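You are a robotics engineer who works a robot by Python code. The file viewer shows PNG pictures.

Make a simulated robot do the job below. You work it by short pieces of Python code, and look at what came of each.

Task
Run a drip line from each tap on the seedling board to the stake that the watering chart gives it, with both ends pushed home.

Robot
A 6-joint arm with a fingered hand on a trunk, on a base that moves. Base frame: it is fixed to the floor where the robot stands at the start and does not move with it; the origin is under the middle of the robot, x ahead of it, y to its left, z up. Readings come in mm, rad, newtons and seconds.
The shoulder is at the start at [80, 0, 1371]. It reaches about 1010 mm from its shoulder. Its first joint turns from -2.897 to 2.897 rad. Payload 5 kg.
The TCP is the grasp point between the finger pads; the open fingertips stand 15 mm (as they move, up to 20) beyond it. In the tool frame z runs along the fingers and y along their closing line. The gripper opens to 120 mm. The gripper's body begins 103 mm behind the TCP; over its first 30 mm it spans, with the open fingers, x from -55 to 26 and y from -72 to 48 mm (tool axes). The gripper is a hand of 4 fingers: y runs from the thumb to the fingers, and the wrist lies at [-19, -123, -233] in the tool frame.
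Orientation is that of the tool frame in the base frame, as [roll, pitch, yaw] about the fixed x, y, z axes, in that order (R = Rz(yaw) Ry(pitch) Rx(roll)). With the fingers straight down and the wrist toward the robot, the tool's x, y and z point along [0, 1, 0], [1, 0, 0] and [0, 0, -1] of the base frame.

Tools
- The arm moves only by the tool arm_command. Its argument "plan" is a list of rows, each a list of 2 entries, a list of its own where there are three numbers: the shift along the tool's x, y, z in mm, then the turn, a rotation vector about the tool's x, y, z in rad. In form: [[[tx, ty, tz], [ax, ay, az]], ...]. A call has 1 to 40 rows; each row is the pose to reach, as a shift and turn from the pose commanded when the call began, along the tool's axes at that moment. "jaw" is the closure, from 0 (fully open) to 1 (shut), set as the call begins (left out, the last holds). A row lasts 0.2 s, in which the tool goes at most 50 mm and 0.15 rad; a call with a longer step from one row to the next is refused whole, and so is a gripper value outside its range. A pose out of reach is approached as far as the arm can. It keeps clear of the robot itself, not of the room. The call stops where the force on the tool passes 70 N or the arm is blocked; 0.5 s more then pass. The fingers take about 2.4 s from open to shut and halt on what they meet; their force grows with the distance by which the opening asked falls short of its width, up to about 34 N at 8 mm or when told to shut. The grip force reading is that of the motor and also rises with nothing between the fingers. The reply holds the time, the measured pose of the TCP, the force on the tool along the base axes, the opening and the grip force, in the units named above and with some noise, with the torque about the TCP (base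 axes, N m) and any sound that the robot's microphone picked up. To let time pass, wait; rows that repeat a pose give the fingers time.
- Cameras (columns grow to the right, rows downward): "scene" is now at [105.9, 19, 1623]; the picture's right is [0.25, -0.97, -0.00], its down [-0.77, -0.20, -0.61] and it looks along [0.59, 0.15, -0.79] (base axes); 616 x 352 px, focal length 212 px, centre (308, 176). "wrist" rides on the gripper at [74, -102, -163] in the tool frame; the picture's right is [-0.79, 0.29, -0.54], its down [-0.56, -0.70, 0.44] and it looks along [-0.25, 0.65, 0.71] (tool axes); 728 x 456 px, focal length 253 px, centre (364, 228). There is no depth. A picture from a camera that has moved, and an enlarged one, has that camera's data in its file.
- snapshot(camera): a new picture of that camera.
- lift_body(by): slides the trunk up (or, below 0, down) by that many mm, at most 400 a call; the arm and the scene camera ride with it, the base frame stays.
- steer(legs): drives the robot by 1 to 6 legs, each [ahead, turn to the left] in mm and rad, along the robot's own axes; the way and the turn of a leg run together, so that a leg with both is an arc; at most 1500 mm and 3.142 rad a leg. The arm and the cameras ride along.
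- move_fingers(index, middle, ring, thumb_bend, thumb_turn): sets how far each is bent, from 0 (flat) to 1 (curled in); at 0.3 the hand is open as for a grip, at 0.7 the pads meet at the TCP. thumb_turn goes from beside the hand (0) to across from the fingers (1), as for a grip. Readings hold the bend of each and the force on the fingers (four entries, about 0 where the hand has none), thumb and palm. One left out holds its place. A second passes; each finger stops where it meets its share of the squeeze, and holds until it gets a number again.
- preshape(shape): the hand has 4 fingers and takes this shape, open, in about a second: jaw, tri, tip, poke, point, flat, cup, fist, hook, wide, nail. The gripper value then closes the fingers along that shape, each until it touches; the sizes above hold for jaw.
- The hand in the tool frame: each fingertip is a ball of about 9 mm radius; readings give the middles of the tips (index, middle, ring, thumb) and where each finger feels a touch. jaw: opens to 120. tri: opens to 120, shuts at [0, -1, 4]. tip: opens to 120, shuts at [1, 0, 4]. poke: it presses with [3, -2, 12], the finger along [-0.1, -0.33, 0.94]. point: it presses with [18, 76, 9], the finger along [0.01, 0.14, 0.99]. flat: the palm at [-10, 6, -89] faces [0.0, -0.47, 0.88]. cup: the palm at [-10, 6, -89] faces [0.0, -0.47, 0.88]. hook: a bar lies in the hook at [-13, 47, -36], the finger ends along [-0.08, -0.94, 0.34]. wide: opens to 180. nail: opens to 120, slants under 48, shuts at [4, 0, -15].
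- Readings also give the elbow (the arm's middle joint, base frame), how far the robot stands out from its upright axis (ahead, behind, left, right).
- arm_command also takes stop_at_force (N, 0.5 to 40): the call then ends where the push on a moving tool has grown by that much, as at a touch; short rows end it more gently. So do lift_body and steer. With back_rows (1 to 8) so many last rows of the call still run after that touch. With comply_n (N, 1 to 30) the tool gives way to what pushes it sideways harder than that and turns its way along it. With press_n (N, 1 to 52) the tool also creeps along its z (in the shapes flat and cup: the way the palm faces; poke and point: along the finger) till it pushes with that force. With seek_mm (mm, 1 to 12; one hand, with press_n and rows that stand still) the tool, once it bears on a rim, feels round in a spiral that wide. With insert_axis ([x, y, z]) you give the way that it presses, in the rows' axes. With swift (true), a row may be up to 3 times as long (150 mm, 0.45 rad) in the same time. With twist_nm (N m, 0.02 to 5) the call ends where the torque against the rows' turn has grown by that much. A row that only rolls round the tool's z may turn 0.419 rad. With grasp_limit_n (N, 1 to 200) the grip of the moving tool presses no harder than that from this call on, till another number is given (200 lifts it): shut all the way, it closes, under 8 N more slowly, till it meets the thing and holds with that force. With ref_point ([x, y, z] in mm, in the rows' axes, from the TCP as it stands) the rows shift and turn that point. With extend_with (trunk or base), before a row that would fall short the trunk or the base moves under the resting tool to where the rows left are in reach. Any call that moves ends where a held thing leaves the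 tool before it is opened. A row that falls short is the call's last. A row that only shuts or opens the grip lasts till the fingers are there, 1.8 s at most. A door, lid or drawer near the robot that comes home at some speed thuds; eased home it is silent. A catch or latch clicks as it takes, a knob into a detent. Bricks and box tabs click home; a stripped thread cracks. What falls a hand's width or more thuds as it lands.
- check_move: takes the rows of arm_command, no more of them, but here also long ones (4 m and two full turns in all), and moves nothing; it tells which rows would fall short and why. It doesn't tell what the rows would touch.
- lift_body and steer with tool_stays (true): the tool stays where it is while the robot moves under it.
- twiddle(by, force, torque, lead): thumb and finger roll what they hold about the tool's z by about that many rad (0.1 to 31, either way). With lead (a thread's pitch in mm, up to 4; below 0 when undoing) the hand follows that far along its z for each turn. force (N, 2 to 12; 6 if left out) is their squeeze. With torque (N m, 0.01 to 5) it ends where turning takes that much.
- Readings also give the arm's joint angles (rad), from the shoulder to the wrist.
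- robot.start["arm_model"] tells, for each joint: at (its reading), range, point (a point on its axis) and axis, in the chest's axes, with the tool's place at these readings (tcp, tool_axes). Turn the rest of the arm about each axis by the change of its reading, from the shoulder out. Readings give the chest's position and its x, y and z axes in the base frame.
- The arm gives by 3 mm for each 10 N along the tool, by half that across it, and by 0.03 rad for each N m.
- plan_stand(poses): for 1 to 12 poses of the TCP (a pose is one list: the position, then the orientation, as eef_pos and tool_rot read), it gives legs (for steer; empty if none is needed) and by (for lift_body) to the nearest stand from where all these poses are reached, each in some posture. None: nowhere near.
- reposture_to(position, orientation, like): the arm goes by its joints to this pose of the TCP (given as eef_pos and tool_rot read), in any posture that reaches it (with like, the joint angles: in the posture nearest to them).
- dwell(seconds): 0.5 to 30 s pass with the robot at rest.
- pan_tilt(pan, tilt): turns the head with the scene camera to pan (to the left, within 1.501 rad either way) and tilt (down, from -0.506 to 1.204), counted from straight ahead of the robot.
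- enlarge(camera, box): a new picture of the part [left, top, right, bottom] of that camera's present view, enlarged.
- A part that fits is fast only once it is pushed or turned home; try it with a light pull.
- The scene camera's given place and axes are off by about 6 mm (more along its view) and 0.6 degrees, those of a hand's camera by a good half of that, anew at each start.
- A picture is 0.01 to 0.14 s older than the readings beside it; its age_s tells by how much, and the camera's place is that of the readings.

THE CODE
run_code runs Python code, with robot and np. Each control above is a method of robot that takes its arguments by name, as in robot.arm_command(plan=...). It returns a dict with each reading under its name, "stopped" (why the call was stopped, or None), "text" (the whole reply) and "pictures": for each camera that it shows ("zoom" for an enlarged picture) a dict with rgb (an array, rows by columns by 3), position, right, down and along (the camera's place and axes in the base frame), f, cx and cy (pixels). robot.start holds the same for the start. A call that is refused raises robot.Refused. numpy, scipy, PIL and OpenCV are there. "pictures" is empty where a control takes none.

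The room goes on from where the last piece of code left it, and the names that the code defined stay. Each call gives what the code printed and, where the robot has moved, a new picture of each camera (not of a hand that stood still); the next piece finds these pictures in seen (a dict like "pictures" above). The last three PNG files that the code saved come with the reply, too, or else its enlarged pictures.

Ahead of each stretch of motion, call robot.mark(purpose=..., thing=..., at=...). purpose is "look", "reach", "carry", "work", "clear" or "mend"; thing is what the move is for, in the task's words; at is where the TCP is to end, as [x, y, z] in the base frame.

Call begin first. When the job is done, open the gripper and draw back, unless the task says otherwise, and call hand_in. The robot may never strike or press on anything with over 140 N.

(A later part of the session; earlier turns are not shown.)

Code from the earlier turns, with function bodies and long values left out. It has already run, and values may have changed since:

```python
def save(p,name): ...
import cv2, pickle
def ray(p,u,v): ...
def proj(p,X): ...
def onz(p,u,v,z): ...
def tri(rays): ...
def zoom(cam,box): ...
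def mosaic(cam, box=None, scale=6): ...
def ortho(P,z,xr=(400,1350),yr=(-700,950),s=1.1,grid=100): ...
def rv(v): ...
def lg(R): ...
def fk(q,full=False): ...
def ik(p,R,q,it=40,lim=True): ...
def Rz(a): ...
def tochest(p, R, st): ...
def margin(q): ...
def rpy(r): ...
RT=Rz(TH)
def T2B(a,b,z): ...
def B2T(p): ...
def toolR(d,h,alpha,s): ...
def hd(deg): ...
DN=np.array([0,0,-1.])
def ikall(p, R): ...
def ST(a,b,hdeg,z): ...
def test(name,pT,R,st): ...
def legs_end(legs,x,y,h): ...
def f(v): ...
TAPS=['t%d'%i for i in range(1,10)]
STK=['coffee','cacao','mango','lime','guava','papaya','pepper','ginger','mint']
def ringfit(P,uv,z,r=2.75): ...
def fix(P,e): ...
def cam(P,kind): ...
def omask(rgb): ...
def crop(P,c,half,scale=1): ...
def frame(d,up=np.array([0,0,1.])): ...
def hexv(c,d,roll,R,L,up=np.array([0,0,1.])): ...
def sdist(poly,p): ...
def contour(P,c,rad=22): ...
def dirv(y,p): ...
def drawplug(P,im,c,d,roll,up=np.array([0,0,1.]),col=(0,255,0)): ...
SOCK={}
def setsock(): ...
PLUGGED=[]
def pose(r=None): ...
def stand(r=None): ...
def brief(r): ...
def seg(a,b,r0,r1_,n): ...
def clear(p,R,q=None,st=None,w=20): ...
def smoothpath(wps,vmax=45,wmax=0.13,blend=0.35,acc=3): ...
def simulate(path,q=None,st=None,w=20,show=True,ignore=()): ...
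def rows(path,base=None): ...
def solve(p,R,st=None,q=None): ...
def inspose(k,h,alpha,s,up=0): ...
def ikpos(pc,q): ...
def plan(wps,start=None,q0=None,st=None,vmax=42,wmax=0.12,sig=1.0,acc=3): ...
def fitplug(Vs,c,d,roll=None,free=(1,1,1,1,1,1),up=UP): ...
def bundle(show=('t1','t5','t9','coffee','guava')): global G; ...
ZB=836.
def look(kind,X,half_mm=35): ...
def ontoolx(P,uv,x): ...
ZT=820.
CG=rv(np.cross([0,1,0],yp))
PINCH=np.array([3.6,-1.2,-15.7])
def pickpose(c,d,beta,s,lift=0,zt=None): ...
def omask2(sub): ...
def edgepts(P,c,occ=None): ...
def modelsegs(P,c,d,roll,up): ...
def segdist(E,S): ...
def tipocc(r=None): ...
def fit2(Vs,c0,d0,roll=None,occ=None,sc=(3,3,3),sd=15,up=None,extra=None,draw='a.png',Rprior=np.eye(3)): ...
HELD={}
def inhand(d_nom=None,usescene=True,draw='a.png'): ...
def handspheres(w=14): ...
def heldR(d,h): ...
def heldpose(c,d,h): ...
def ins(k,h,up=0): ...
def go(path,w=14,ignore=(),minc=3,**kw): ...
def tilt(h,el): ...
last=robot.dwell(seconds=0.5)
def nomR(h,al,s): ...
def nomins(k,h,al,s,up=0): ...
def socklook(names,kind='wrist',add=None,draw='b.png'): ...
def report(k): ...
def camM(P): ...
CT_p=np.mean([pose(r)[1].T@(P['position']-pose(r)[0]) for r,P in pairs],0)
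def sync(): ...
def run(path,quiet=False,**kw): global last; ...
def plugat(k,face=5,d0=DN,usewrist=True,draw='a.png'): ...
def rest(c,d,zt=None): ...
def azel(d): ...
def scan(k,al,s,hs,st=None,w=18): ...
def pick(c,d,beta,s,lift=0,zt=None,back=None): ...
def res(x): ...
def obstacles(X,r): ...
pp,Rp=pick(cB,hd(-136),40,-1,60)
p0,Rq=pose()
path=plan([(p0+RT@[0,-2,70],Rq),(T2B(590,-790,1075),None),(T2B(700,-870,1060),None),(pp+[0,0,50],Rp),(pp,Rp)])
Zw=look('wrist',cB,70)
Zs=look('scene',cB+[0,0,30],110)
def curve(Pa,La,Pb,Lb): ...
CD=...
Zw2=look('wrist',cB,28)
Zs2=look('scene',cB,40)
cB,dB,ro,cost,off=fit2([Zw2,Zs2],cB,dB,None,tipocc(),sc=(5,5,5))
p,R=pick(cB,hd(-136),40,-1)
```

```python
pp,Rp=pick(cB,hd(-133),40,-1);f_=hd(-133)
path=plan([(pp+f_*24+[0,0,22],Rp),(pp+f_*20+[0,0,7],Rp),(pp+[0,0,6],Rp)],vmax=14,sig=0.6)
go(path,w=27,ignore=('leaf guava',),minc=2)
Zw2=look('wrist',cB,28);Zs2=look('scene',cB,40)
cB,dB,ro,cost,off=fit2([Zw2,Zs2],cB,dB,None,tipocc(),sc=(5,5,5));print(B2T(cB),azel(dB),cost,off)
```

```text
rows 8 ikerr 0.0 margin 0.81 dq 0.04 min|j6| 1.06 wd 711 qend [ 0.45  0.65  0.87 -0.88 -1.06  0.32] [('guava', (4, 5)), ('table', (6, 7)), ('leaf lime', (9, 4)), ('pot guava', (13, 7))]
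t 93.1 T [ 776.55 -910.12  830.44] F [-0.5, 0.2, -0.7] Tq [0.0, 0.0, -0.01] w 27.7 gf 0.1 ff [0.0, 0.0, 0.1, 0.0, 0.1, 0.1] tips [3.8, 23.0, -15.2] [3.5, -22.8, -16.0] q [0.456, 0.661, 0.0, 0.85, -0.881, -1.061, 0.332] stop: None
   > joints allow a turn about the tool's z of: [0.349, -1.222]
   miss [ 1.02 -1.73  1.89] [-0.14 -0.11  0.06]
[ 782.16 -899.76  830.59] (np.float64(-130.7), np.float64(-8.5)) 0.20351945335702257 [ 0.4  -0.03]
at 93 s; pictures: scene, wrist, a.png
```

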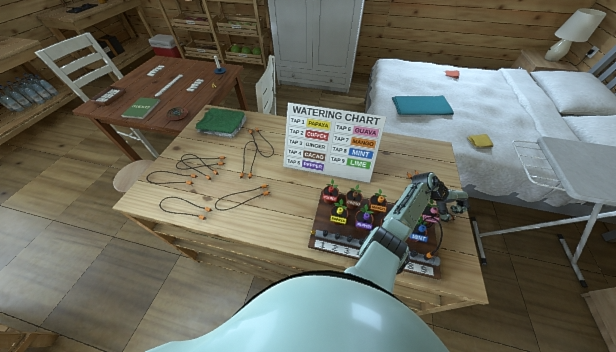

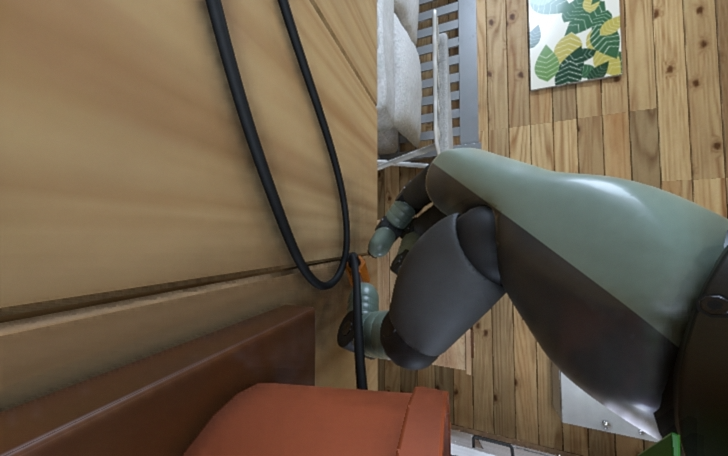

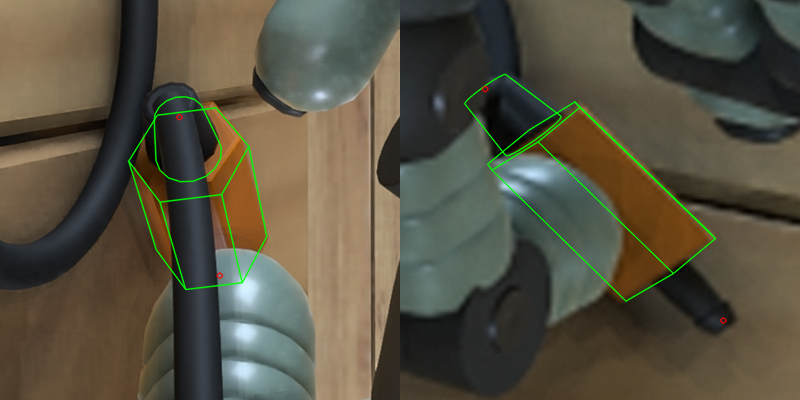

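```python
def touchgrip(pp,Rp,hs=(3,1.5,0.5,-0.5,-1.5,-2.5)):
    run([(pp+[0,0,h],Rp) for h in hs],stop_at_force=2.5,quiet=True);print('touch',B2T(pose()[0]-pp),last['ft_force'],last['finger forces'],bool(last['stopped']))
    p0,Rq=pose()
    run([(p0,Rq)]*4,jaw=1.0,grasp_limit_n=6,press_n=3,insert_axis=(Rq.T@DN).tolist())
    ti=np.array(last['fingertips']);gap=np.linalg.norm(ti[0]-ti[3]);print('gap',gap);return gap
cB=T2B(781.9,-899.6,828);dB=hd(-131)
pp,Rp=pick(cB,hd(-133),40,-1)
gap=touchgrip(pp,Rp)
if gap>26:
    robot.mark(purpose='carry',thing='second end of the drip line to the lime stake',at=list(nomins('lime',-15,55,-1)[0]))
    p0,Rq=pose();run([(p0+[0,0,h],Rq) for h in (4,12,22)],jaw=1.0,grasp_limit_n=18)
    inhand(Rp.T@dB)
```

```text
touch [0.22 0.55 2.91] [0.4, 0.0, -0.3] [0.0, 0.0, 0.1, 0.0, 0.0, 0.0] True
t 96.6 T [ 775.95 -906.78  825.31] F [0.7, 0.2, 2.5] Tq [0.01, -0.02, -0.05] w 7.6 gf 5.8 ff [6.0, 0.0, 0.1, 0.1, 5.7, 0.0] tips [4.9, 10.6, -15.8] [1.7, -17.3, -16.7] q [0.456, 0.661, 0.0, 0.84, -0.881, -1.054, 0.342] stop: None
   > mean force: [0.89, -0.89, 3.01]
   > touch: [[6.5, 4.4, -8.6], -, -, [0.8, -10.2, -7.6]]
   > joints allow a turn about the tool's z of: [0.349, -1.047]
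   miss [ 0.06  1.3  -0.15] [ 0.24 -0.06 -0.12]
gap 28.097330834084577
t 98.7 T [ 775.14 -908.14  845.12] F [0.0, -0.3, -0.5] Tq [0.04, 0.01, -0.01] w 4.4 gf 18.1 ff [14.6, 0.1, 0.0, 0.0, 14.8, 0.0] tips [9.5, 9.9, -14.2] [2.5, -15.7, -15.6] q [0.454, 0.644, 0.0, 0.934, -0.85, -1.107, 0.274] stop: None
   > touch: [[7.9, 3.7, -7.6], -, -, [8.2, -10.6, -7.1]]
   > joints allow a turn about the tool's z of: [0.524, -1.222]
   miss [-0.81 -1.36 -2.19] [-0.02  0.09  0.1 ]
held c [ 9.02 -2.88 -7.4 ] rel. tips [3.02 0.02 7.5 ] alpha -47.9 yaw 10.1 roll -27 cost 0.191 off [0.02 0.19] tip [-5.6   0.64  5.78]
at 99 s; pictures: scene, wrist, a.png
```

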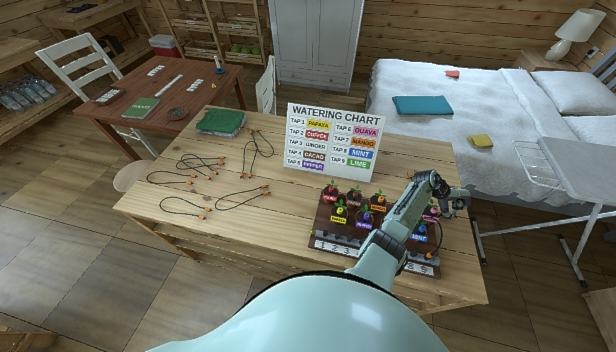

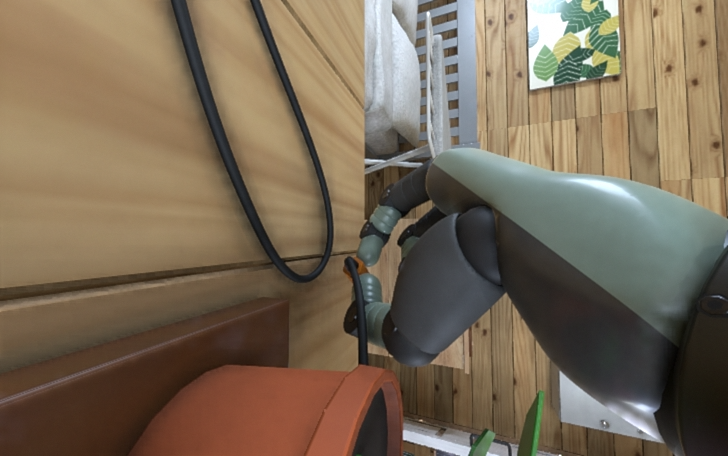

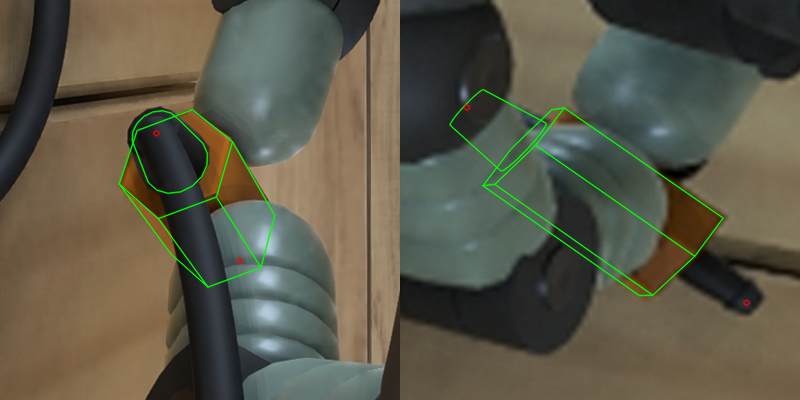

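```python
p0,Rq=pose()
robot.mark(purpose='mend',thing='second end of the drip line from tap 9',at=list(pp))
run([(p0+[0,0,-h],Rq) for h in (8,15,18.5)],quiet=True,grasp_limit_n=6)
p0,Rq=pose();run([(p0,Rq)],jaw=0.78)
Zw2=look('wrist',cB,28);Zs2=look('scene',cB,40)
cB,dB,ro,cost,off=fit2([Zw2,Zs2],cB,dB,None,tipocc(),sc=(5,5,1));print(B2T(cB),azel(dB),cost,off)
```

```text
t 101.8 T [ 774.35 -906.46  826.1 ] F [-0.2, -0.2, 0.6] Tq [-0.02, 0.0, -0.03] w 27.3 gf 0.1 ff [0.0, 0.0, 0.0, 0.0, 0.0, 0.0] tips [4.0, 22.4, -14.6] [3.1, -24.6, -15.7] q [0.456, 0.658, 0.0, 0.852, -0.878, -1.061, 0.332] stop: None
   > mean force: [0.38, -0.58, 1.06]
   > joints allow a turn about the tool's z of: [0.349, -1.222]
   miss [-1.72  1.01 -1.73] [-0.05  0.17 -0.01]
[ 777.58 -898.19  826.55] (np.float64(-123.0), np.float64(-3.8)) 0.21940021436078938 [-0.9   1.19]
at 102 s; pictures: scene, wrist, a.png
```

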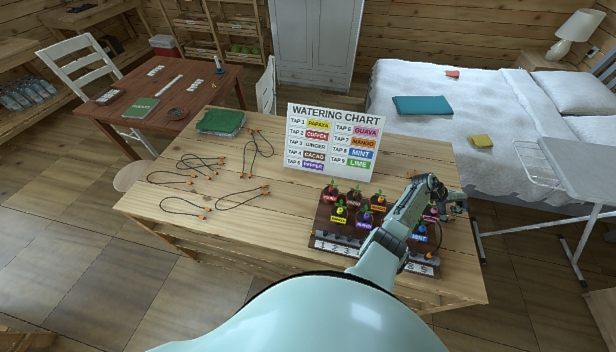

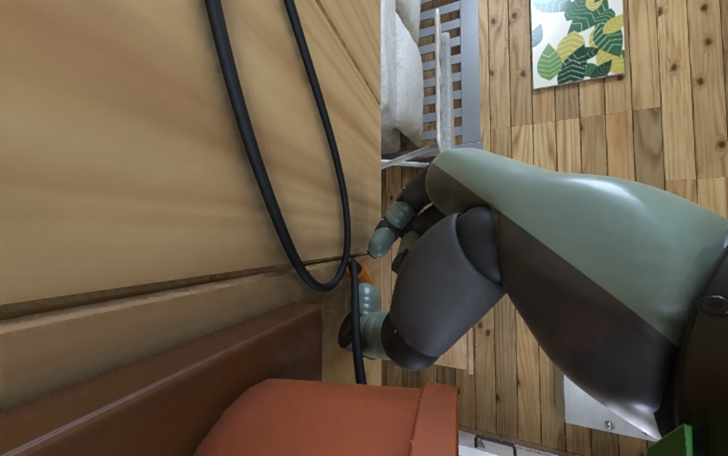

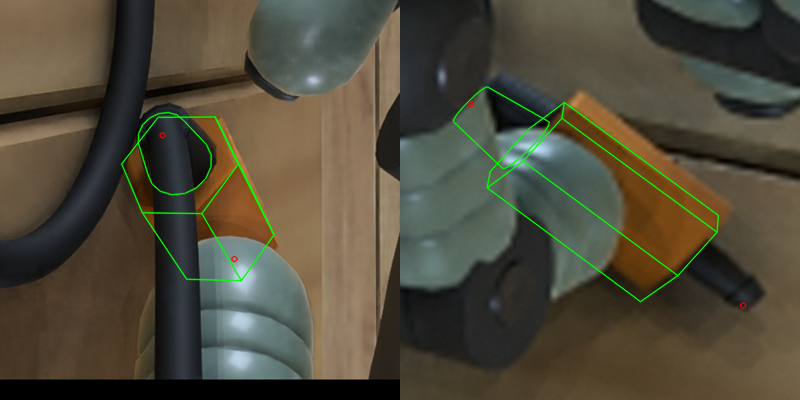

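```python
cB=T2B(778.6,-899.2,827.5);dB=hd(-126)
pp,Rp=pick(cB,hd(-131),40,-1)
robot.mark(purpose='reach',thing='second end of the drip line from tap 9',at=list(pp))
run([(pp+[0,0,h],Rp) for h in (1.5,0,-1)],quiet=True)
p0,Rq=pose();run([(p0,Rq)]*4,press_n=3,insert_axis=(Rq.T@DN).tolist());p,R=pose();print('pinch z',(p+R@PINCH)[2])
```

```text
t 103.7 T [ 772.85 -907.62  821.97] F [0.7, -1.0, 2.0] Tq [0.32, 0.17, 0.02] w 27.3 gf 0.0 ff [0.0, 0.0, 0.1, 0.1, 0.1, 0.0] tips [4.0, 22.4, -14.6] [3.1, -24.6, -15.7] q [0.468, 0.639, 0.0, 0.883, -0.845, -1.037, 0.281] stop: None
   > mean force: [0.47, -0.44, 3.02]
   > joints allow a turn about the tool's z of: [0.524, -1.222]
   miss [-0.07  0.06 -0.11] [ 0.03  0.02 -0.02]
pinch z 831.7745114399554
at 104 s; pictures: scene, wrist
```

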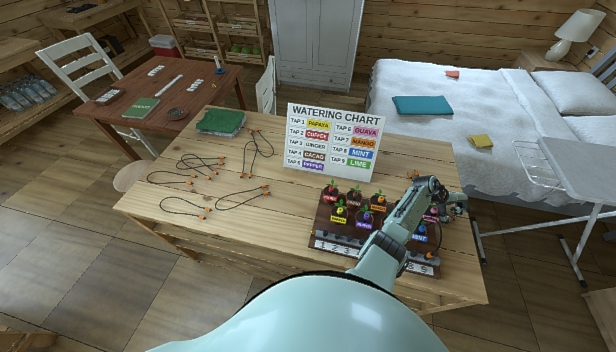

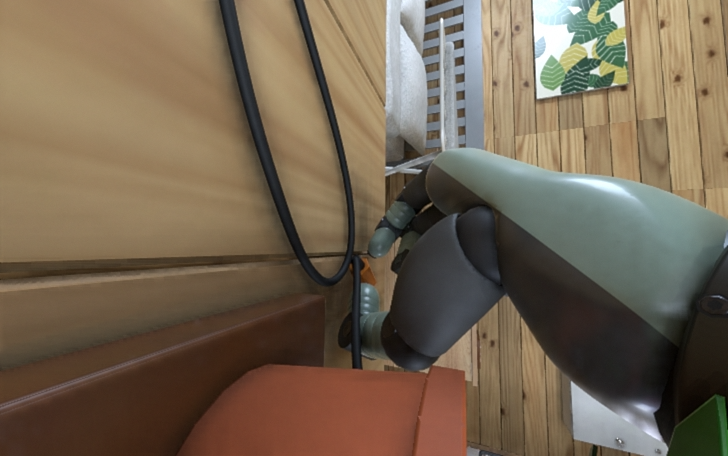

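```python
pp,Rp=pick(cB,hd(-132),33,-1)
p0,Rq=pose()
run([(p0+[0,0,3],Rq),(pp+[0,0,4],Rq@rv(0.5*lg(Rq.T@Rp))),(pp+[0,0,3],Rp),(pp+[0,0,1],Rp),(pp+[0,0,1],Rp)])
p0,Rq=pose();run([(p0,Rq)]*4,press_n=3,insert_axis=(Rq.T@DN).tolist());p,R=pose();print('pinch z',(p+R@PINCH)[2],B2T(p+R@PINCH))
save(look('wrist',cB,28),'a.png')
```

```text
t 104.8 T [ 773.95 -910.11  821.34] F [0.3, 0.5, -0.2] Tq [0.02, 0.03, 0.03] w 27.3 gf 0.1 ff [0.0, 0.0, 0.0, 0.1, 0.0, 0.0] tips [4.0, 22.4, -14.6] [3.1, -24.6, -15.7] q [0.497, 0.607, 0.0, 0.967, -0.731, -1.025, 0.255] stop: None
   > joints allow a turn about the tool's z of: [0.524, -1.222]
   miss [ 0.57 -2.71 -0.71] [-0.51 -0.54  0.44]
t 105.9 T [ 773.51 -909.09  819.58] F [-1.2, -0.1, 2.1] Tq [0.06, 0.02, 0.02] w 27.4 gf 0.0 ff [0.0, 0.0, 0.0, 0.1, 2.3, 0.1] tips [4.0, 22.4, -14.6] [2.2, -22.8, -17.0] q [0.497, 0.609, 0.0, 0.953, -0.737, -1.018, 0.262] stop: None
   > mean force: [-0.47, 0.17, 1.56]
   > touch: [-, -, -, [9.3, -17.5, -8.4]]
   > joints allow a turn about the tool's z of: [0.524, -1.222]
   miss [-0.44  1.01 -1.76] [0.04 0.04 0.03]
pinch z 830.654610622293 [ 779.93 -899.24  830.65]
at 106 s; pictures: scene, wrist, a.png
```

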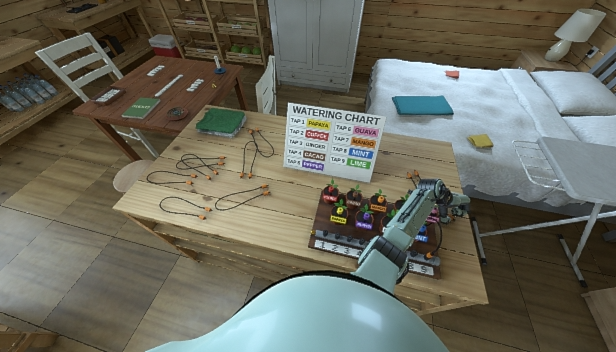

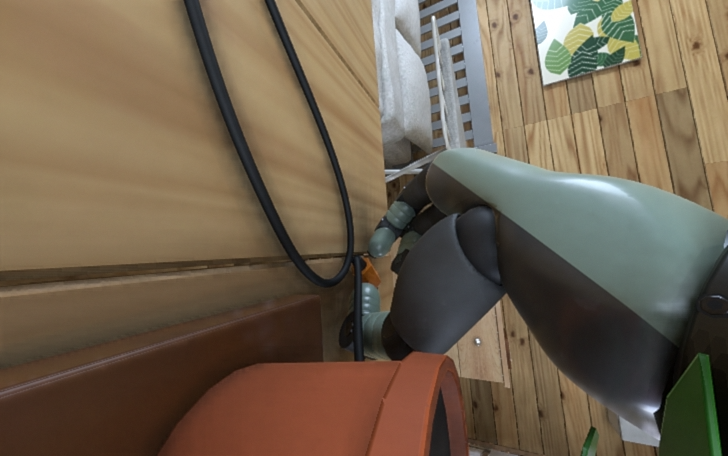

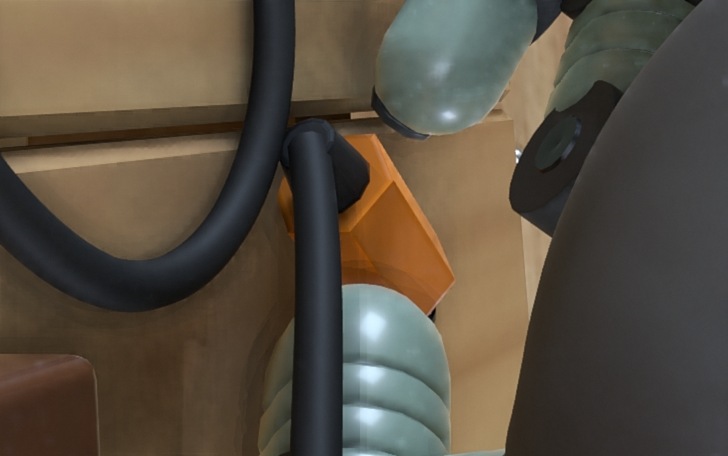

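```python
p0,Rq=pose()
run([(p0,Rq)]*4,jaw=1.0,grasp_limit_n=6,press_n=3,insert_axis=(Rq.T@DN).tolist())
ti=np.array(last['fingertips']);gap=np.linalg.norm(ti[0]-ti[3]);print('gap',gap)
if gap>26:
    robot.mark(purpose='carry',thing='second end of the drip line to the lime stake',at=list(nomins('lime',-15,57,-1)[0]))
    p0,Rq=pose();run([(p0+[0,0,h],Rq) for h in (4,12,22)],jaw=1.0,grasp_limit_n=14)
    inhand(Rp.T@hd(-129))
```

```text
t 107.4 T [ 774.17 -909.28  820.3 ] F [0.7, -0.1, 3.2] Tq [0.08, -0.06, -0.01] w 9.3 gf 6.0 ff [7.1, 0.0, 0.0, 0.0, 4.9, 0.1] tips [4.7, 12.6, -14.5] [3.1, -16.8, -16.6] q [0.497, 0.609, 0.0, 0.955, -0.737, -1.018, 0.264] stop: None
   > mean force: [0.62, -0.29, 3.26]
   > touch: [[3.6, 5.7, -6.8], -, -, [3.7, -9.5, -11.6]]
   > joints allow a turn about the tool's z of: [0.524, -1.222]
   miss [ 0.66 -0.19  0.72] [-0.03 -0.17  0.  ]
gap 29.518299409010673
t 108.5 T [ 775.12 -908.1   839.39] F [0.4, 0.6, 1.0] Tq [0.01, 0.0, -0.03] w 6.2 gf 6.1 ff [5.3, 0.0, 0.0, 0.0, 5.4, 0.0] tips [4.9, 11.1, -14.1] [2.5, -16.7, -15.6] q [0.496, 0.604, 0.0, 1.026, -0.712, -1.068, 0.213] stop: None
   > touch: [[0.8, 3.7, -7.6], -, -, [-1.5, -9.7, -5.3]]
   > joints allow a turn about the tool's z of: [0.698, -1.222]
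   miss [ 0.95  1.18 -2.91] [-0.01  0.17 -0.05]
held c [  3.82  -4.24 -11.41] rel. tips [ 0.12 -1.44  3.44] alpha -57.7 yaw -7.1 roll 33 cost 0.262 off [0.17 0.23] tip [-12.96  -6.71  -0.81]
at 109 s; pictures: scene, wrist, a.png
```

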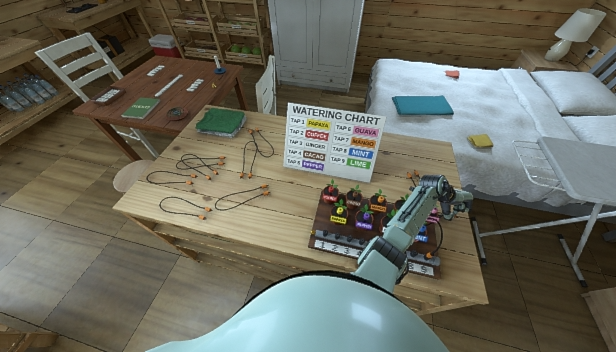

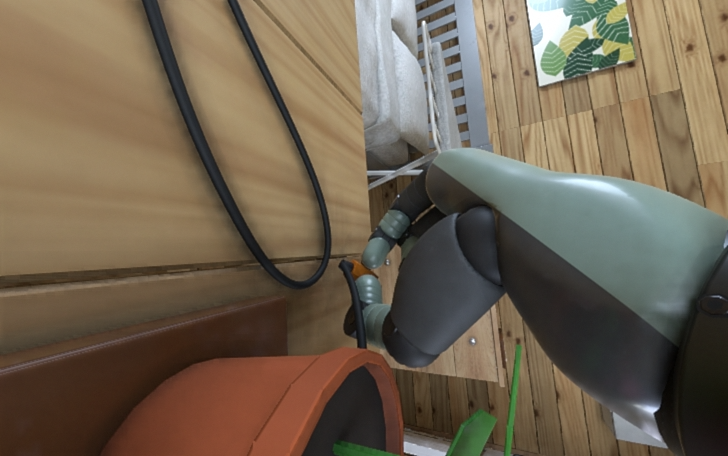

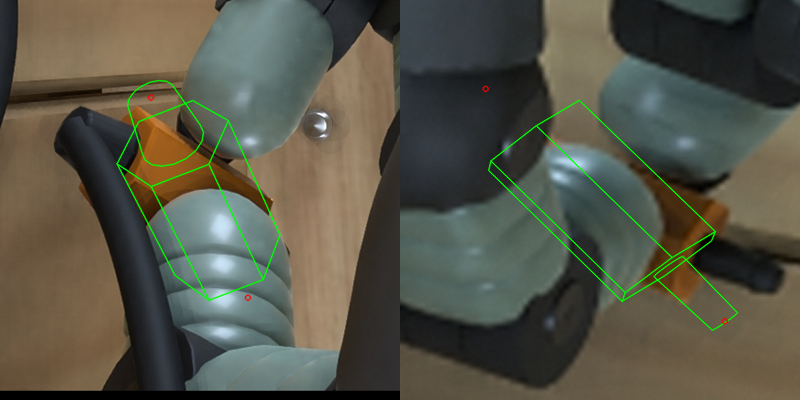

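```python
p,R=pose();Vs=HELD['Vs'];m=(np.array(last['fingertips'][0])+last['fingertips'][3])/2
c,d,ro,cost,off=fit2(Vs,p+R@(m+[0,0,8]),R@np.array([-1,0.1,0.1])/1.01,None,tipocc(),sc=(4,4,4),up=R[:,2]);print(R.T@(c-p),R.T@d,cost,off,azel(d))
def handspheres(w=14):
    S=seg((4.5,w/2+7,-15),(6,w/2+23,-28.5),9,10,3)+seg((6,w/2+23,-28.5),(10,54,-48),10,11,3)+seg((10,54,-48),(12,40,-85),11,15,4)
    S+=seg((2,-w/2-9,-16.5),(2,-w/2-32,-20),9.5,11,3)+seg((2,-w/2-32,-20),(3,-54,-52),11,15,3)+seg((3,-54,-52),(4,-42,-100),15,22,4)
    S+=[(x,y,-7.5,1.5) for x in (-4,9) for y in (w/2+1,-w/2-3.5)]
    for x,dz in ((-12,8),(-34,0)): S+=seg((x,30,-38.6+dz),(x,42,-80),11,13,4)+seg((x,30,-38.6+dz),(x,-4,-45+dz),11,10,3)+[(x,-7,-65+dz,9)]
    for x in (-40,-15,8): S+=seg((x,32,-88),(x,-40,-135),18,21,5)
    S+=seg((-19,-50,-136),(-19,-123,-233),42,55,6)+seg((78,-108,-170),(10,-100,-200),22,10,4)
    return np.array(S)
for al in (72,80,90): print('s+',al);scan('lime',al,1,(-80,-70,-60,-50,-40,-30,-20))
for al in (70,78): print('s-',al);scan('lime',al,-1,(-25,-20,-15,-10,-5,40,45,50))
```

```text
[ 5.04 -2.14 -5.56] [-0.98  0.11  0.18] 0.1791474629210371 [-0.64  1.05] (np.float64(-126.8), np.float64(22.8))
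s+ 72
  h -80 [-0.04  1.98 -0.76 -0.82 -0.65] [('leaf lime', 9), ('pot pepper', 13), ('mango', 15)]
  h -70 [-0.09  2.03 -0.43 -0.67 -0.97] [('leaf lime', 9), ('mango', 12), ('ginger', 15)]
  h -60 [-0.12  2.05  0.05 -0.62 -1.43] [('leaf lime', 9), ('mango', 11), ('ginger', 14)]
  h -50 [-0.11  2.05  0.51 -0.7  -1.87] [('leaf lime', 10), ('mango', 11), ('leaf mint', 13)]
  h -40 [-0.08  2.02  0.84 -0.87 -2.17] [('leaf lime', 11), ('mango', 12), ('leaf mint', 12)]
  h -30 [-0.02  1.95  1.04 -1.07 -2.36] [('leaf lime', 12), ('leaf mint', 13), ('mango', 14)]
  h -20 [ 0.06  1.87  1.17 -1.27 -2.48] [('leaf lime', 13), ('leaf mint', 14), ('leaf ginger', 15)]
s+ 80
  h -80 [-0.07  1.91 -0.99 -0.72 -0.51] [('pot pepper', 0), ('mango', 3), ('leaf mango', 8)]
  h -70 [-0.12  1.97 -0.66 -0.52 -0.83] [('mango', 2), ('ginger', 5), ('t4', 7)]
  h -60 [-0.15  2.   -0.02 -0.42 -1.45] [('mango', 0), ('ginger', 4), ('leaf lime', 9)]
  h -50 [-0.15  2.    0.65 -0.51 -2.09] [('mango', 3), ('ginger', 4), ('leaf lime', 10)]
  h -40 [-0.12  1.97  1.01 -0.73 -2.43] [('ginger', 5), ('mango', 7), ('leaf ginger', 10)]
  h -30 [-0.06  1.91  1.19 -0.97 -2.59] [('ginger', 4), ('leaf ginger', 8), ('leaf mint', 10)]
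  h -20 [ 0.02  1.82  1.3  -1.2  -2.68] [('ginger', 3), ('leaf ginger', 7), ('mint', 9)]
s+ 90
  h -80 [-0.08  1.82 -1.34 -0.64 -0.28] [('mango', -12), ('pepper', -12), ('t4', -10)]
  h -70 [-0.14  1.88 -1.13 -0.37 -0.47] [('t5', -14), ('mango', -11), ('ginger', -6)]
  h -60 [-0.18  1.91 -0.18 -0.17 -1.39] [('mango', -12), ('ginger', -11), ('t5', -11)]
  h -50 [-0.18  1.91  1.07 -0.33 -2.62] [('ginger', -11), ('mango', -5), ('leaf ginger', -3)]
  h -40 [-0.15  1.88  1.33 -0.62 -2.85] [('ginger', -11), ('leaf ginger', -5), ('mango', 3)]
  h -30 [-0.09  1.82  1.43 -0.89 -2.93] [('ginger', -13), ('leaf ginger', -5), ('leaf mint', 4)]
  h -20 [-0.01  1.74  1.5  -1.14 -2.96] [('ginger', -12), ('leaf ginger', -5), ('t8', 1)]
s- 70
  h -25 [-0.04  1.87 -1.12 -1.12  2.48] [('ginger', -15), ('leaf ginger', -8), ('pepper', -1)]
  h -20 [-0.08  1.91 -1.05 -1.01  2.41] [('ginger', -11), ('leaf ginger', -8), ('leaf mint', -1)]
  h -15 [-0.11  1.94 -0.96 -0.9   2.32] [('leaf mint', -5), ('leaf ginger', -4), ('ginger', -4)]
  h -10 [-0.13  1.96 -0.85 -0.79  2.21] [('leaf mint', -11), ('mint', -4), ('ginger', 0)]
  h -5 [-0.15  1.98 -0.69 -0.68  2.05] [('leaf mint', -15), ('mint', -11), ('ginger', 0)]
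  h 40 [ 0.02  1.8   1.05 -1.    0.29] [('mint', -9), ('leaf mint', -8), ('leaf lime', 10)]
  h 45 [ 0.07  1.74  1.11 -1.09  0.23] [('leaf mint', -8), ('mint', -2), ('guava', 3)]
  h 50 [ 0.12  1.68  1.16 -1.18  0.17] [('leaf mint', -8), ('guava', -5), ('mint', 0)]
s- 78
  h -25 [-0.06  1.8  -1.27 -1.04  2.71] [('ginger', -19), ('pepper', -17), ('leaf ginger', -14)]
  h -20 [-0.1   1.84 -1.22 -0.91  2.66] [('ginger', -13), ('leaf ginger', -10), ('pepper', -6)]
  h -15 [-0.13  1.87 -1.15 -0.78  2.59] [('ginger', -8), ('leaf mint', -7), ('leaf ginger', -4)]
  h -10 [-0.15  1.89 -1.05 -0.65  2.49] [('leaf mint', -12), ('ginger', -10), ('mint', -5)]
  h -5 [-0.17  1.91 -0.9  -0.53  2.34] [('leaf mint', -17), ('mint', -10), ('ginger', -10)]
  h 40 [ 0.02  1.72  1.24 -0.95  0.2 ] [('leaf mint', -16), ('mint', -11), ('pot lime', 9)]
  h 45 [ 0.06  1.66  1.28 -1.05  0.15] [('leaf mint', -16), ('mint', -9), ('guava', 2)]
  h 50 [ 0.12  1.6   1.32 -1.15  0.11] [('leaf mint', -16), ('mint', -10), ('guava', -5)]
at 109 s; pictures: a.png
```

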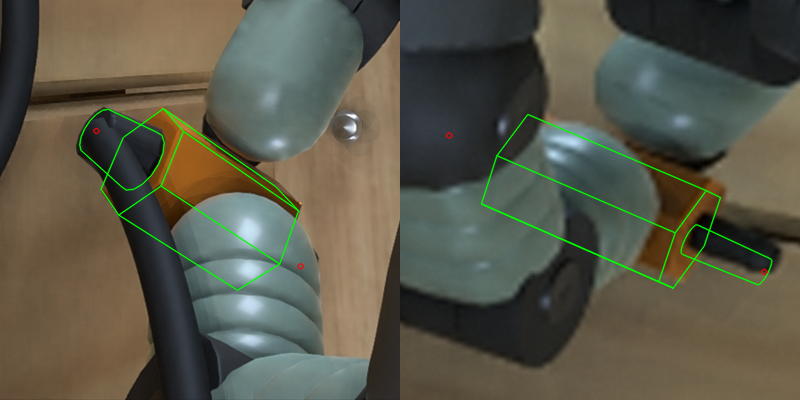

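```python
HELD.update(c=np.array([5,-2,-6.]),d=np.array([-0.985,0.1,0.13]));HELD['d']/=np.linalg.norm(HELD['d'])
for pos in ((740,-925),(690,-925),(640,-925)):
  for psi in (-60,-40,-20,0):
    out=[]
    for ro_ in (0,15,30):
        h=DN*np.cos(np.radians(ro_))+hd(psi-90)*np.sin(np.radians(ro_))
        q=solve(*heldpose(T2B(*pos,835),hd(psi),h));out.append(None if q is None else q[[3,5]].round(1).tolist())
    p,R=pick(T2B(*pos,828),hd(psi),18,1,back=0);q=solve(p,R)
    o=clear(p,R,q,stand(),27);o.pop('table')
    print(pos,psi,'lay',out,'pick',None if q is None else q[[1,3,4,5,6]],[(a,round(b)) for a,b in sorted(o.items(),key=lambda t:t[1])[:2]])
```

```text
(740, -925) -60 lay [[0.7, -1.3], [0.7, -1.3], [0.4, -1.2]] pick None [('leaf guava', -7), ('pot guava', 14)]
(740, -925) -40 lay [None, None, [0.5, -1.3]] pick [ 0.7   0.83 -0.72 -1.41  1.94] [('leaf guava', -8), ('guava', -6)]
(740, -925) -20 lay [None, None, [0.5, -1.4]] pick [ 0.54  1.1  -0.62 -1.25  1.54] [('guava', -2), ('leaf guava', 10)]
(740, -925) 0 lay [None, None, [0.5, -1.4]] pick [ 0.46  1.24 -0.4  -1.09  1.11] [('pot guava', 25), ('guava', 26)]
(690, -925) -60 lay [[0.9, -1.4], [0.9, -1.4], [0.9, -1.4]] pick [ 0.74  0.75 -0.72 -1.6   2.21] [('guava', -4), ('leaf guava', 0)]
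(690, -925) -40 lay [[0.5, -1.5], [0.8, -1.5], [0.9, -1.5]] pick [ 0.55  1.1  -0.71 -1.47  1.83] [('guava', 0), ('pot guava', 8)]
(690, -925) -20 lay [None, [0.5, -1.5], [0.9, -1.6]] pick [ 0.43  1.3  -0.59 -1.29  1.45] [('pot guava', 26), ('leaf mint', 26)]
(690, -925) 0 lay [None, None, [0.9, -1.6]] pick [ 0.36  1.4  -0.36 -1.12  1.02] [('board', 37), ('guava', 37)]
(640, -925) -60 lay [[1.1, -1.5], [1.1, -1.5], [1.1, -1.6]] pick [ 0.58  1.04 -0.73 -1.67  2.09] [('guava', 9), ('pot guava', 18)]
(640, -925) -40 lay [[0.8, -1.6], [1.0, -1.6], [1.1, -1.6]] pick [ 0.43  1.3  -0.7  -1.5   1.74] [('leaf mint', 24), ('mint', 25)]
(640, -925) -20 lay [None, [0.9, -1.7], [1.1, -1.7]] pick [ 0.32  1.46 -0.56 -1.3   1.37] [('mint', 33), ('t9', 34)]
(640, -925) 0 lay [None, [0.7, -1.7], [1.1, -1.7]] pick [ 0.27  1.54 -0.3  -1.14  0.94] [('board', 37), ('t9', 39)]
at 109 s; pictures: none, as the robot has not moved
```

```python
psi=-68;cN=T2B(745,-915,ZT+9.5)
R1=toolR(hd(psi),DN,np.radians(70),-1)@CG.T
p1=cN-R1@HELD['c']
p,R=pick(cN,hd(psi),35,-1,back=0.5);q=solve(p,R);o=clear(p,R,q,stand(),27);print(q,[(a,round(b)) for a,b in sorted(o.items(),key=lambda t:t[1])[:4]])
robot.mark(purpose='mend',thing='second end of the drip line from tap 9',at=list(p1))
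p0,Rq=pose()
Rm=Rq@rv(0.5*lg(Rq.T@R1))
path=plan([(p0+RT@[0,-8,25],Rq@rv(0.1*lg(Rq.T@R1))),((p0+p1)/2+RT@[0,-10,55],Rm),(p1+[0,0,25],R1),(p1+[0,0,3],R1)],vmax=25,sig=0.7)
go(path,ignore=('leaf guava','table'),minc=3)
p0,Rq=pose();run([(p0,Rq)],jaw=0.77)
Zw2=look('wrist',cN,40);Zs2=look('scene',cN,90);save(Zw2,'a.png');save(Zs2,'b.png')
```

```text
[ 0.85  0.45  0.    1.22  0.57 -0.96 -1.59] [('table', 0), ('t9', 15), ('pot guava', 25), ('pipe', 29)]
rows 12 ikerr 0.0 margin 0.81 dq 0.19 min|j6| 1.06 wd 683 qend [ 0.87  0.6   1.07  0.59 -1.17 -1.45] [('leaf lime', (-1, 0)), ('guava', (11, 0)), ('pot guava', (14, 0)), ('lime', (26, 2))]
NOT RUN every row is in reach
Traceback (most recent call last):
  File "code66", line 10, in <module>
    go(path,ignore=('leaf guava','table'),minc=3)
    ~~^^^^^^^^^^^^^^^^^^^^^^^^^^^^^^^^^^^^^^^^^^^
  File "code33", line 6, in go
    print('NOT RUN',txt.split('\n')[0]);raise RuntimeError('path')
                                        ^^^^^^^^^^^^^^^^^^^^^^^^^^
RuntimeError: path
at 109 s; pictures: scene, wrist
```

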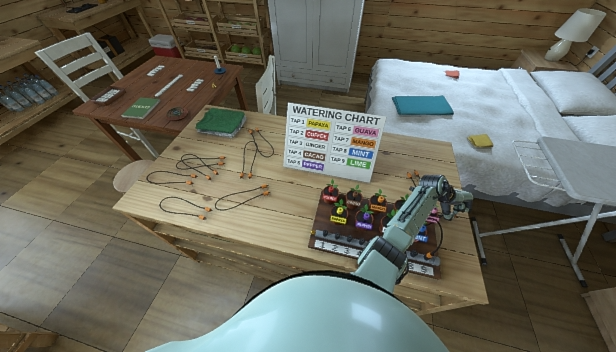

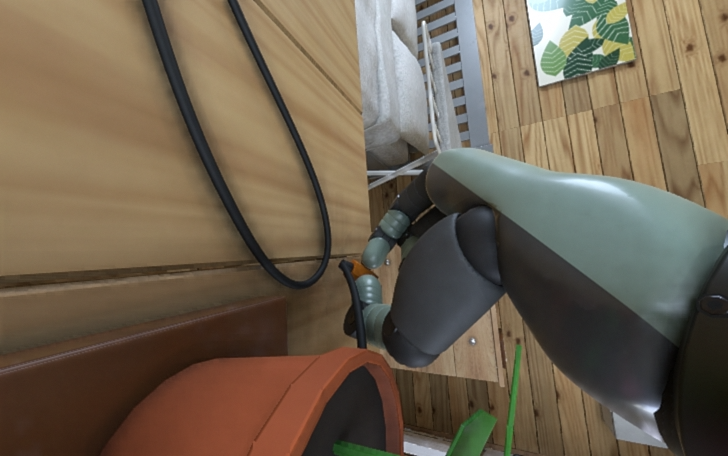

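```python
Ra=toolR(hd(-128),DN,np.radians(80),-1)@CG.T;Rb=toolR(hd(-98),DN,np.radians(92),-1)@CG.T;Rc_=toolR(hd(psi),DN,np.radians(85),-1)@CG.T
path=plan([(p0+RT@[0,-5,55],Ra),(T2B(760,-920,935),Rb),(p1+[0,0,60],Rc_),(p1+[0,0,3],R1)],vmax=28,sig=0.8)
print([B2T(p+R@CT_p).round() for p,R in path[::2]])
go(path,ignore=('leaf guava','leaf lime','table'),minc=3)
p0,Rq=pose();run([(p0,Rq)],jaw=0.77)
Zw2=look('wrist',cN,40);Zs2=look('scene',cN,90);save(Zw2,'a.png');save(Zs2,'b.png')
```

```text
[array([ 794., -728.,  942.]), array([ 777., -746.,  993.]), array([ 745., -773., 1045.]), array([ 707., -798., 1072.]), array([ 673., -827., 1090.]), array([ 648., -847., 1077.]), array([ 629., -864., 1051.]), array([ 612., -855.,  992.]), array([ 606., -842.,  954.])]
rows 17 ikerr 0.0 margin 0.61 dq 0.16 min|j6| 1.08 wd 698 qend [ 0.87  0.6   1.07  0.59 -1.17 -1.45] [('guava', (11, 0)), ('pot guava', (13, 0)), ('board', (35, 0)), ('pot lime', (35, 0))]
t 112.9 T [ 746.8  -922.41  830.4 ] F [0.1, 0.6, 0.9] Tq [0.02, 0.01, 0.02] w 4.4 gf 6.1 ff [5.9, 0.0, 0.0, 0.0, 5.9, 0.0] tips [4.5, 10.5, -14.3] [3.0, -16.4, -15.7] q [0.876, 0.602, 0.0, 1.066, 0.586, -1.178, -1.452] stop: None
   > touch: [[-0.2, 3.9, -7.0], -, -, [-0.6, -10.7, -5.7]]
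   > joints allow a turn about the tool's z of: [2.967, -0.698]
   miss [-2.64 -1.88  1.74] [ 0.01  0.32 -0.02]
t 114.3 T [ 746.64 -922.32  829.96] F [0.1, -0.4, 0.5] Tq [-0.05, -0.01, 0.01] w 28.0 gf 0.1 ff [0.0, 0.0, 0.0, 0.0, 0.1, 0.0] tips [4.2, 23.3, -15.3] [2.4, -23.7, -16.7] q [0.876, 0.602, 0.0, 1.066, 0.585, -1.178, -1.452] stop: None
   > mean force: [0.1, -0.23, 0.14]
   > joints allow a turn about the tool's z of: [2.967, -0.698]
   miss [-0.16  0.09 -0.43] [ 0.06  0.08 -0.03]
at 114 s; pictures: scene, wrist, a.png, b.png
```

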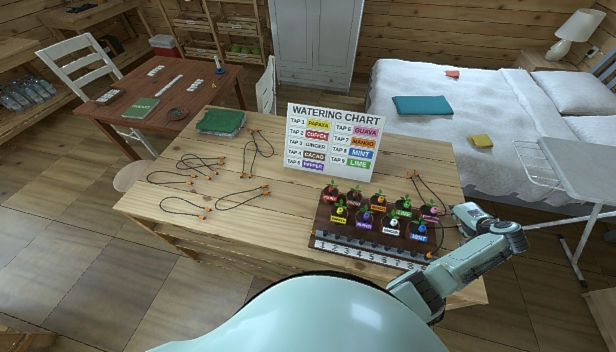

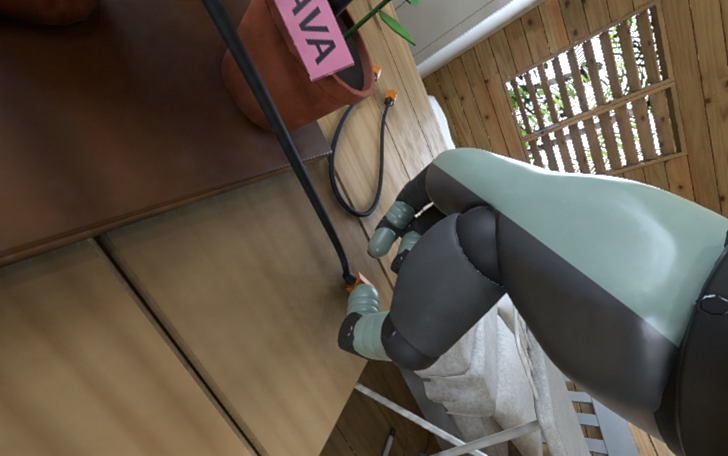

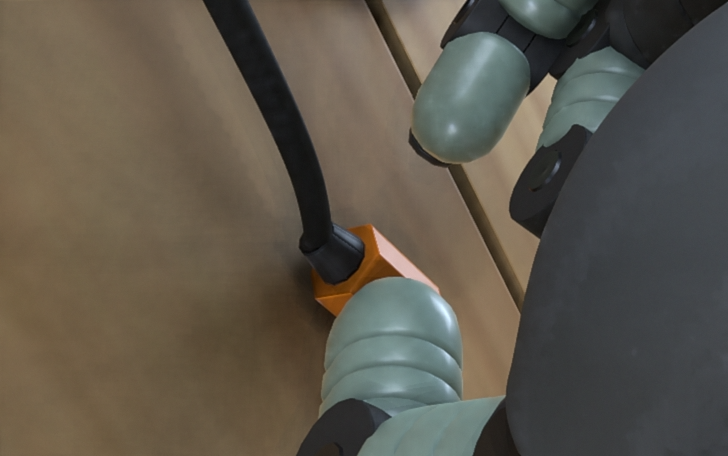

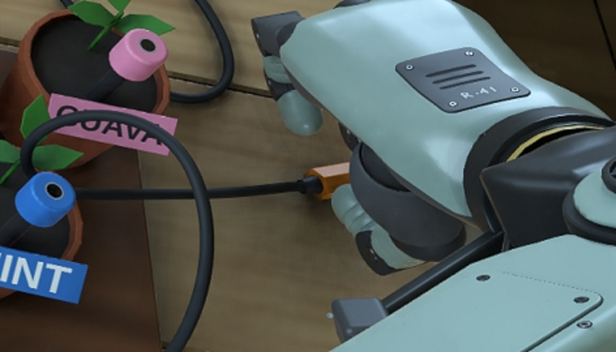

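```python
def ontable(c0,d0,kinds=('wrist','scene'),occ=True,draw='a.png',zt=None):
    Vs=[look(k,c0,30 if k=='wrist' else 40) for k in kinds]
    c,d,ro,cost,off=fit2(Vs,c0,d0,None,tipocc() if occ else None,sc=(6,6,3),sd=20,draw=draw,extra=lambda c,d:rest(c,d,zt)*0.25)
    print('plug',B2T(c),azel(d),'cost %.3f'%cost,off);return c,d
c0=onz(Zw2,372,275,828);print(B2T(c0))
cB,dB=ontable(c0,hd(-62))
p,R=pose();print('in tool',R.T@(cB-p))
```

```text
[ 742.73 -923.03  828.  ]
plug [ 737.4  -924.84  829.39] (np.float64(-71.2), np.float64(-10.0)) cost 0.216 [-0.22  0.04]
in tool [ 0.97 -9.54 -0.11]
at 114 s; pictures: a.png
```

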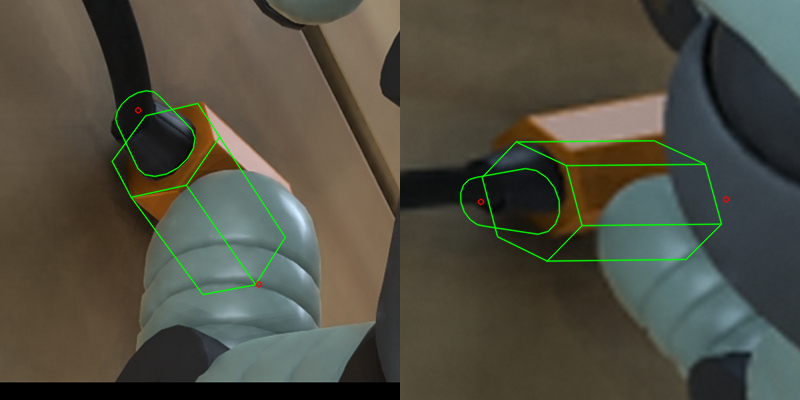

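```python
def omask2(sub):
    f=cv2.GaussianBlur(sub,(0,0),0.7).astype(float)+1;r,g,b=f[...,0],f[...,1],f[...,2]
    m=((g/r<0.68)&(g/r>0.40)&(b/r<0.40)&(r>45)&((g-b)>0.34*(r-b)))|((r>205)&(r-g>55)&(g>b)&(g/r>0.55))|((r>125)&(g/r>0.62)&(r-g>22)&(r-g>1.35*(g-b))&(g>b+2))
    m=cv2.morphologyEx(m.astype(np.uint8),cv2.MORPH_OPEN,np.ones((3,3),np.uint8))
    return cv2.morphologyEx(m,cv2.MORPH_CLOSE,np.ones((5,5),np.uint8))
cB,dB=ontable(T2B(742,-925,828),hd(-62))
p,R=pose();print('in tool',R.T@(cB-p))
```

```text
plug [ 742.35 -926.71  828.05] (np.float64(-65.4), np.float64(-1.1)) cost 0.187 [-1.09  1.25]
in tool [-1.84 -5.64  2.47]
at 114 s; pictures: a.png
```

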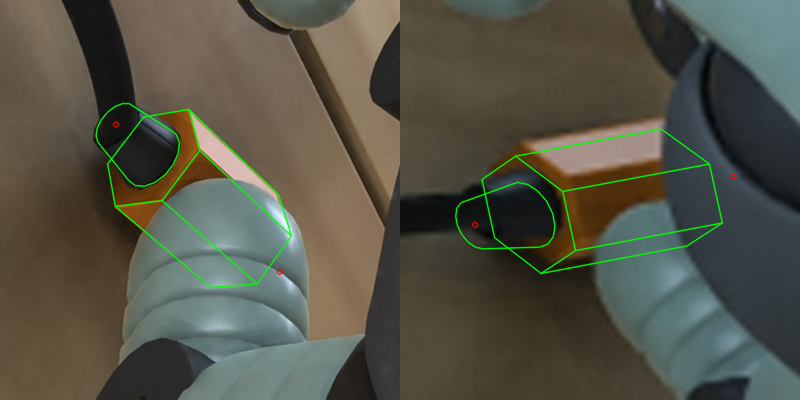

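```python
def grab(c,d,beta,s,zt=None,back=0.5,via=(),lift=(4,12,22),g0=8,g1=18,ignore=()):
    global pp,Rp
    pp,Rp=pick(c,d,beta,s,zt=zt,back=back)
    path=plan(list(via)+[(pp+[0,0,1.5],Rp)],vmax=18,wmax=0.09,sig=0.5)
    go(path,w=27,ignore=('table',)+tuple(ignore),minc=2,quiet=True)
    p0,Rq=pose();e=pp-p0;e[2]=0
    run([(p0+e,Rp)]*5,press_n=3,insert_axis=(Rq.T@DN).tolist(),quiet=True);p,R=pose()
    print('down: pinch',B2T(p+R@PINCH),'off',B2T(p-pp),'F',last['ft_force'],'Tq',last['torque'],last['finger forces'],[l for l in last['text'].split('\n') if l.startswith(('touch','mean'))])
    ff=last['finger forces']
    if ff[0]+ff[4]<0.8: print('NAILS NOT ON THE TABLE');return False
    p0,Rq=pose()
    run([(p0,Rq)]*4,jaw=1.0,grasp_limit_n=g0,press_n=3,insert_axis=(Rq.T@DN).tolist(),quiet=True)
    ti=np.array(last['fingertips']);gap=np.linalg.norm(ti[0]-ti[3]);print('gap %.1f'%gap,last['finger forces'],[l for l in last['text'].split('\n') if l.startswith('touch')])
    return gap>26
def liftup(hs=(4,12,22),g1=18):
    p0,Rq=pose();run([(p0+[0,0,h],Rq) for h in hs],jaw=1.0,grasp_limit_n=g1)
robot.mark(purpose='reach',thing='second end of the drip line from tap 9',at=list(pick(cB,dB,33,-1)[0]))
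pp,Rp=pick(cB,dB,33,-1,back=0.5)
if grab(cB,dB,33,-1,via=[(pp+[0,0,7],Rp)]):
    robot.mark(purpose='carry',thing='second end of the drip line to the lime stake',at=list(nomins('lime',-15,57,-1)[0]))
    liftup();inhand(Rp.T@dB)
```

```text
rows 5 ikerr 0.0 margin 0.84 dq 0.06 min|j6| 1.02 wd 680 qend [ 0.88  0.51  1.15  0.62 -1.02 -1.65] [('t9', (35, 4)), ('pot guava', (38, 4)), ('pipe', (43, 4)), ('board', (48, 4))]
down: pinch [ 740.25 -925.64  829.23] off [-1.88  0.6  -2.95] F [-0.6, -0.2, 3.8] Tq [-0.04, 0.08, -0.02] [0.2, 0.0, 0.0, 0.1, 3.6, 0.0] ['mean force: [-0.24, -0.33, 1.27]', 'touch: [-, -, -, [9.3, -17.2, -8.1]]']
gap 30.0 [6.8, 0.1, 0.0, 0.0, 3.1, 0.0] ['touch: [[6.3, 6.1, -7.7], -, -, [3.0, -10.0, -10.7]]']
t 119.5 T [ 748.47 -935.33  840.87] F [-0.3, -0.7, 0.3] Tq [-0.01, -0.01, 0.01] w 6.9 gf 8.8 ff [6.2, 0.1, 0.1, 0.0, 6.4, 0.0] tips [4.6, 11.1, -14.4] [3.7, -16.1, -17.0] q [0.878, 0.499, 0.0, 1.213, 0.604, -1.058, -1.616] stop: None
   > touch: [[-0.9, 3.8, -7.0], -, -, [-0.4, -10.6, -7.2]]
   > joints allow a turn about the tool's z of: [0.873, -1.571]
   miss [-1.47  0.56 -0.08] [-0.11  0.05  0.18]
held c [ 2.76 -2.22 -5.79] rel. tips [-1.39  0.28  9.91] alpha -77.4 yaw 2.1 roll 11 cost 0.212 off [0.78 0.55] tip [-16.75  -1.5   -1.44]
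at 120 s; pictures: scene, wrist, a.png
```

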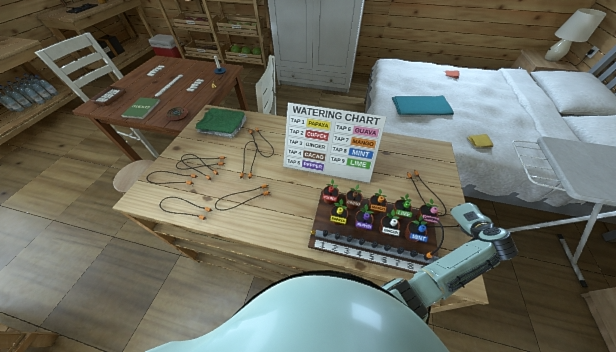

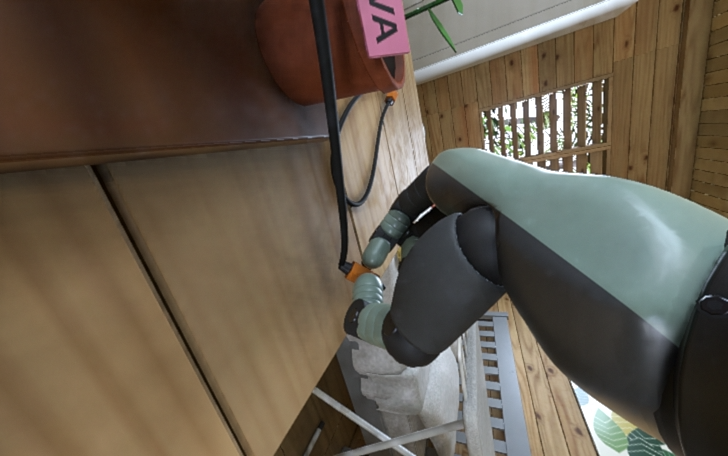

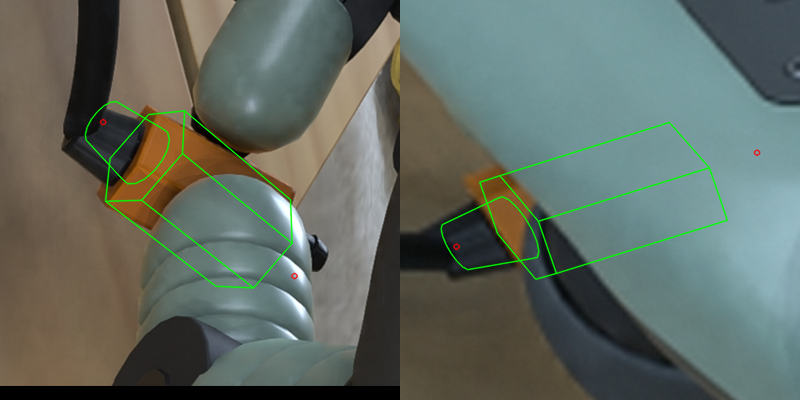

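```python
for pos in ((730,-928),(700,-928),(670,-928)):
  for psi in (-55,-45,-35):
    R1=toolR(hd(psi),DN,np.radians(85),-1)@CG.T;q1=solve(T2B(*pos,830)-R1@HELD['c'],R1)
    p,R=pick(T2B(*pos,828),hd(psi),13,1,back=0);q=solve(p,R)
    o=clear(p,R,q,stand(),27);o.pop('table')
    print(pos,psi,'lay',None if q1 is None else q1[[3,4,5,6]],'pick',None if q is None else q[[1,3,4,5,6]],[(a,round(b)) for a,b in sorted(o.items(),key=lambda t:t[1])[:2]])
```

```text
(730, -928) -55 lay None pick None [('leaf guava', 4), ('guava', 19)]
(730, -928) -45 lay None pick [ 0.8   0.66 -0.71 -1.47  1.99] [('leaf guava', 2), ('guava', 9)]
(730, -928) -35 lay None pick [ 0.69  0.87 -0.69 -1.43  1.78] [('guava', 3), ('leaf guava', 4)]
(700, -928) -55 lay [ 0.55  0.69 -1.39 -1.71] pick [ 0.8   0.66 -0.69 -1.57  2.11] [('leaf guava', 7), ('guava', 9)]
(700, -928) -45 lay None pick [ 0.68  0.88 -0.7  -1.54  1.9 ] [('guava', 4), ('leaf guava', 10)]
(700, -928) -35 lay None pick [ 0.6   1.03 -0.69 -1.47  1.71] [('guava', 5), ('pot guava', 16)]
(670, -928) -55 lay [ 0.74  0.69 -1.48 -1.68] pick [ 0.68  0.88 -0.7  -1.64  2.02] [('guava', 9), ('pot guava', 18)]
(670, -928) -45 lay [ 0.46  0.69 -1.48 -1.9 ] pick [ 0.59  1.04 -0.7  -1.57  1.84] [('guava', 12), ('pot guava', 20)]
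(670, -928) -35 lay None pick [ 0.52  1.16 -0.68 -1.49  1.66] [('guava', 19), ('pot guava', 24)]
at 120 s; pictures: none, as the robot has not moved
```

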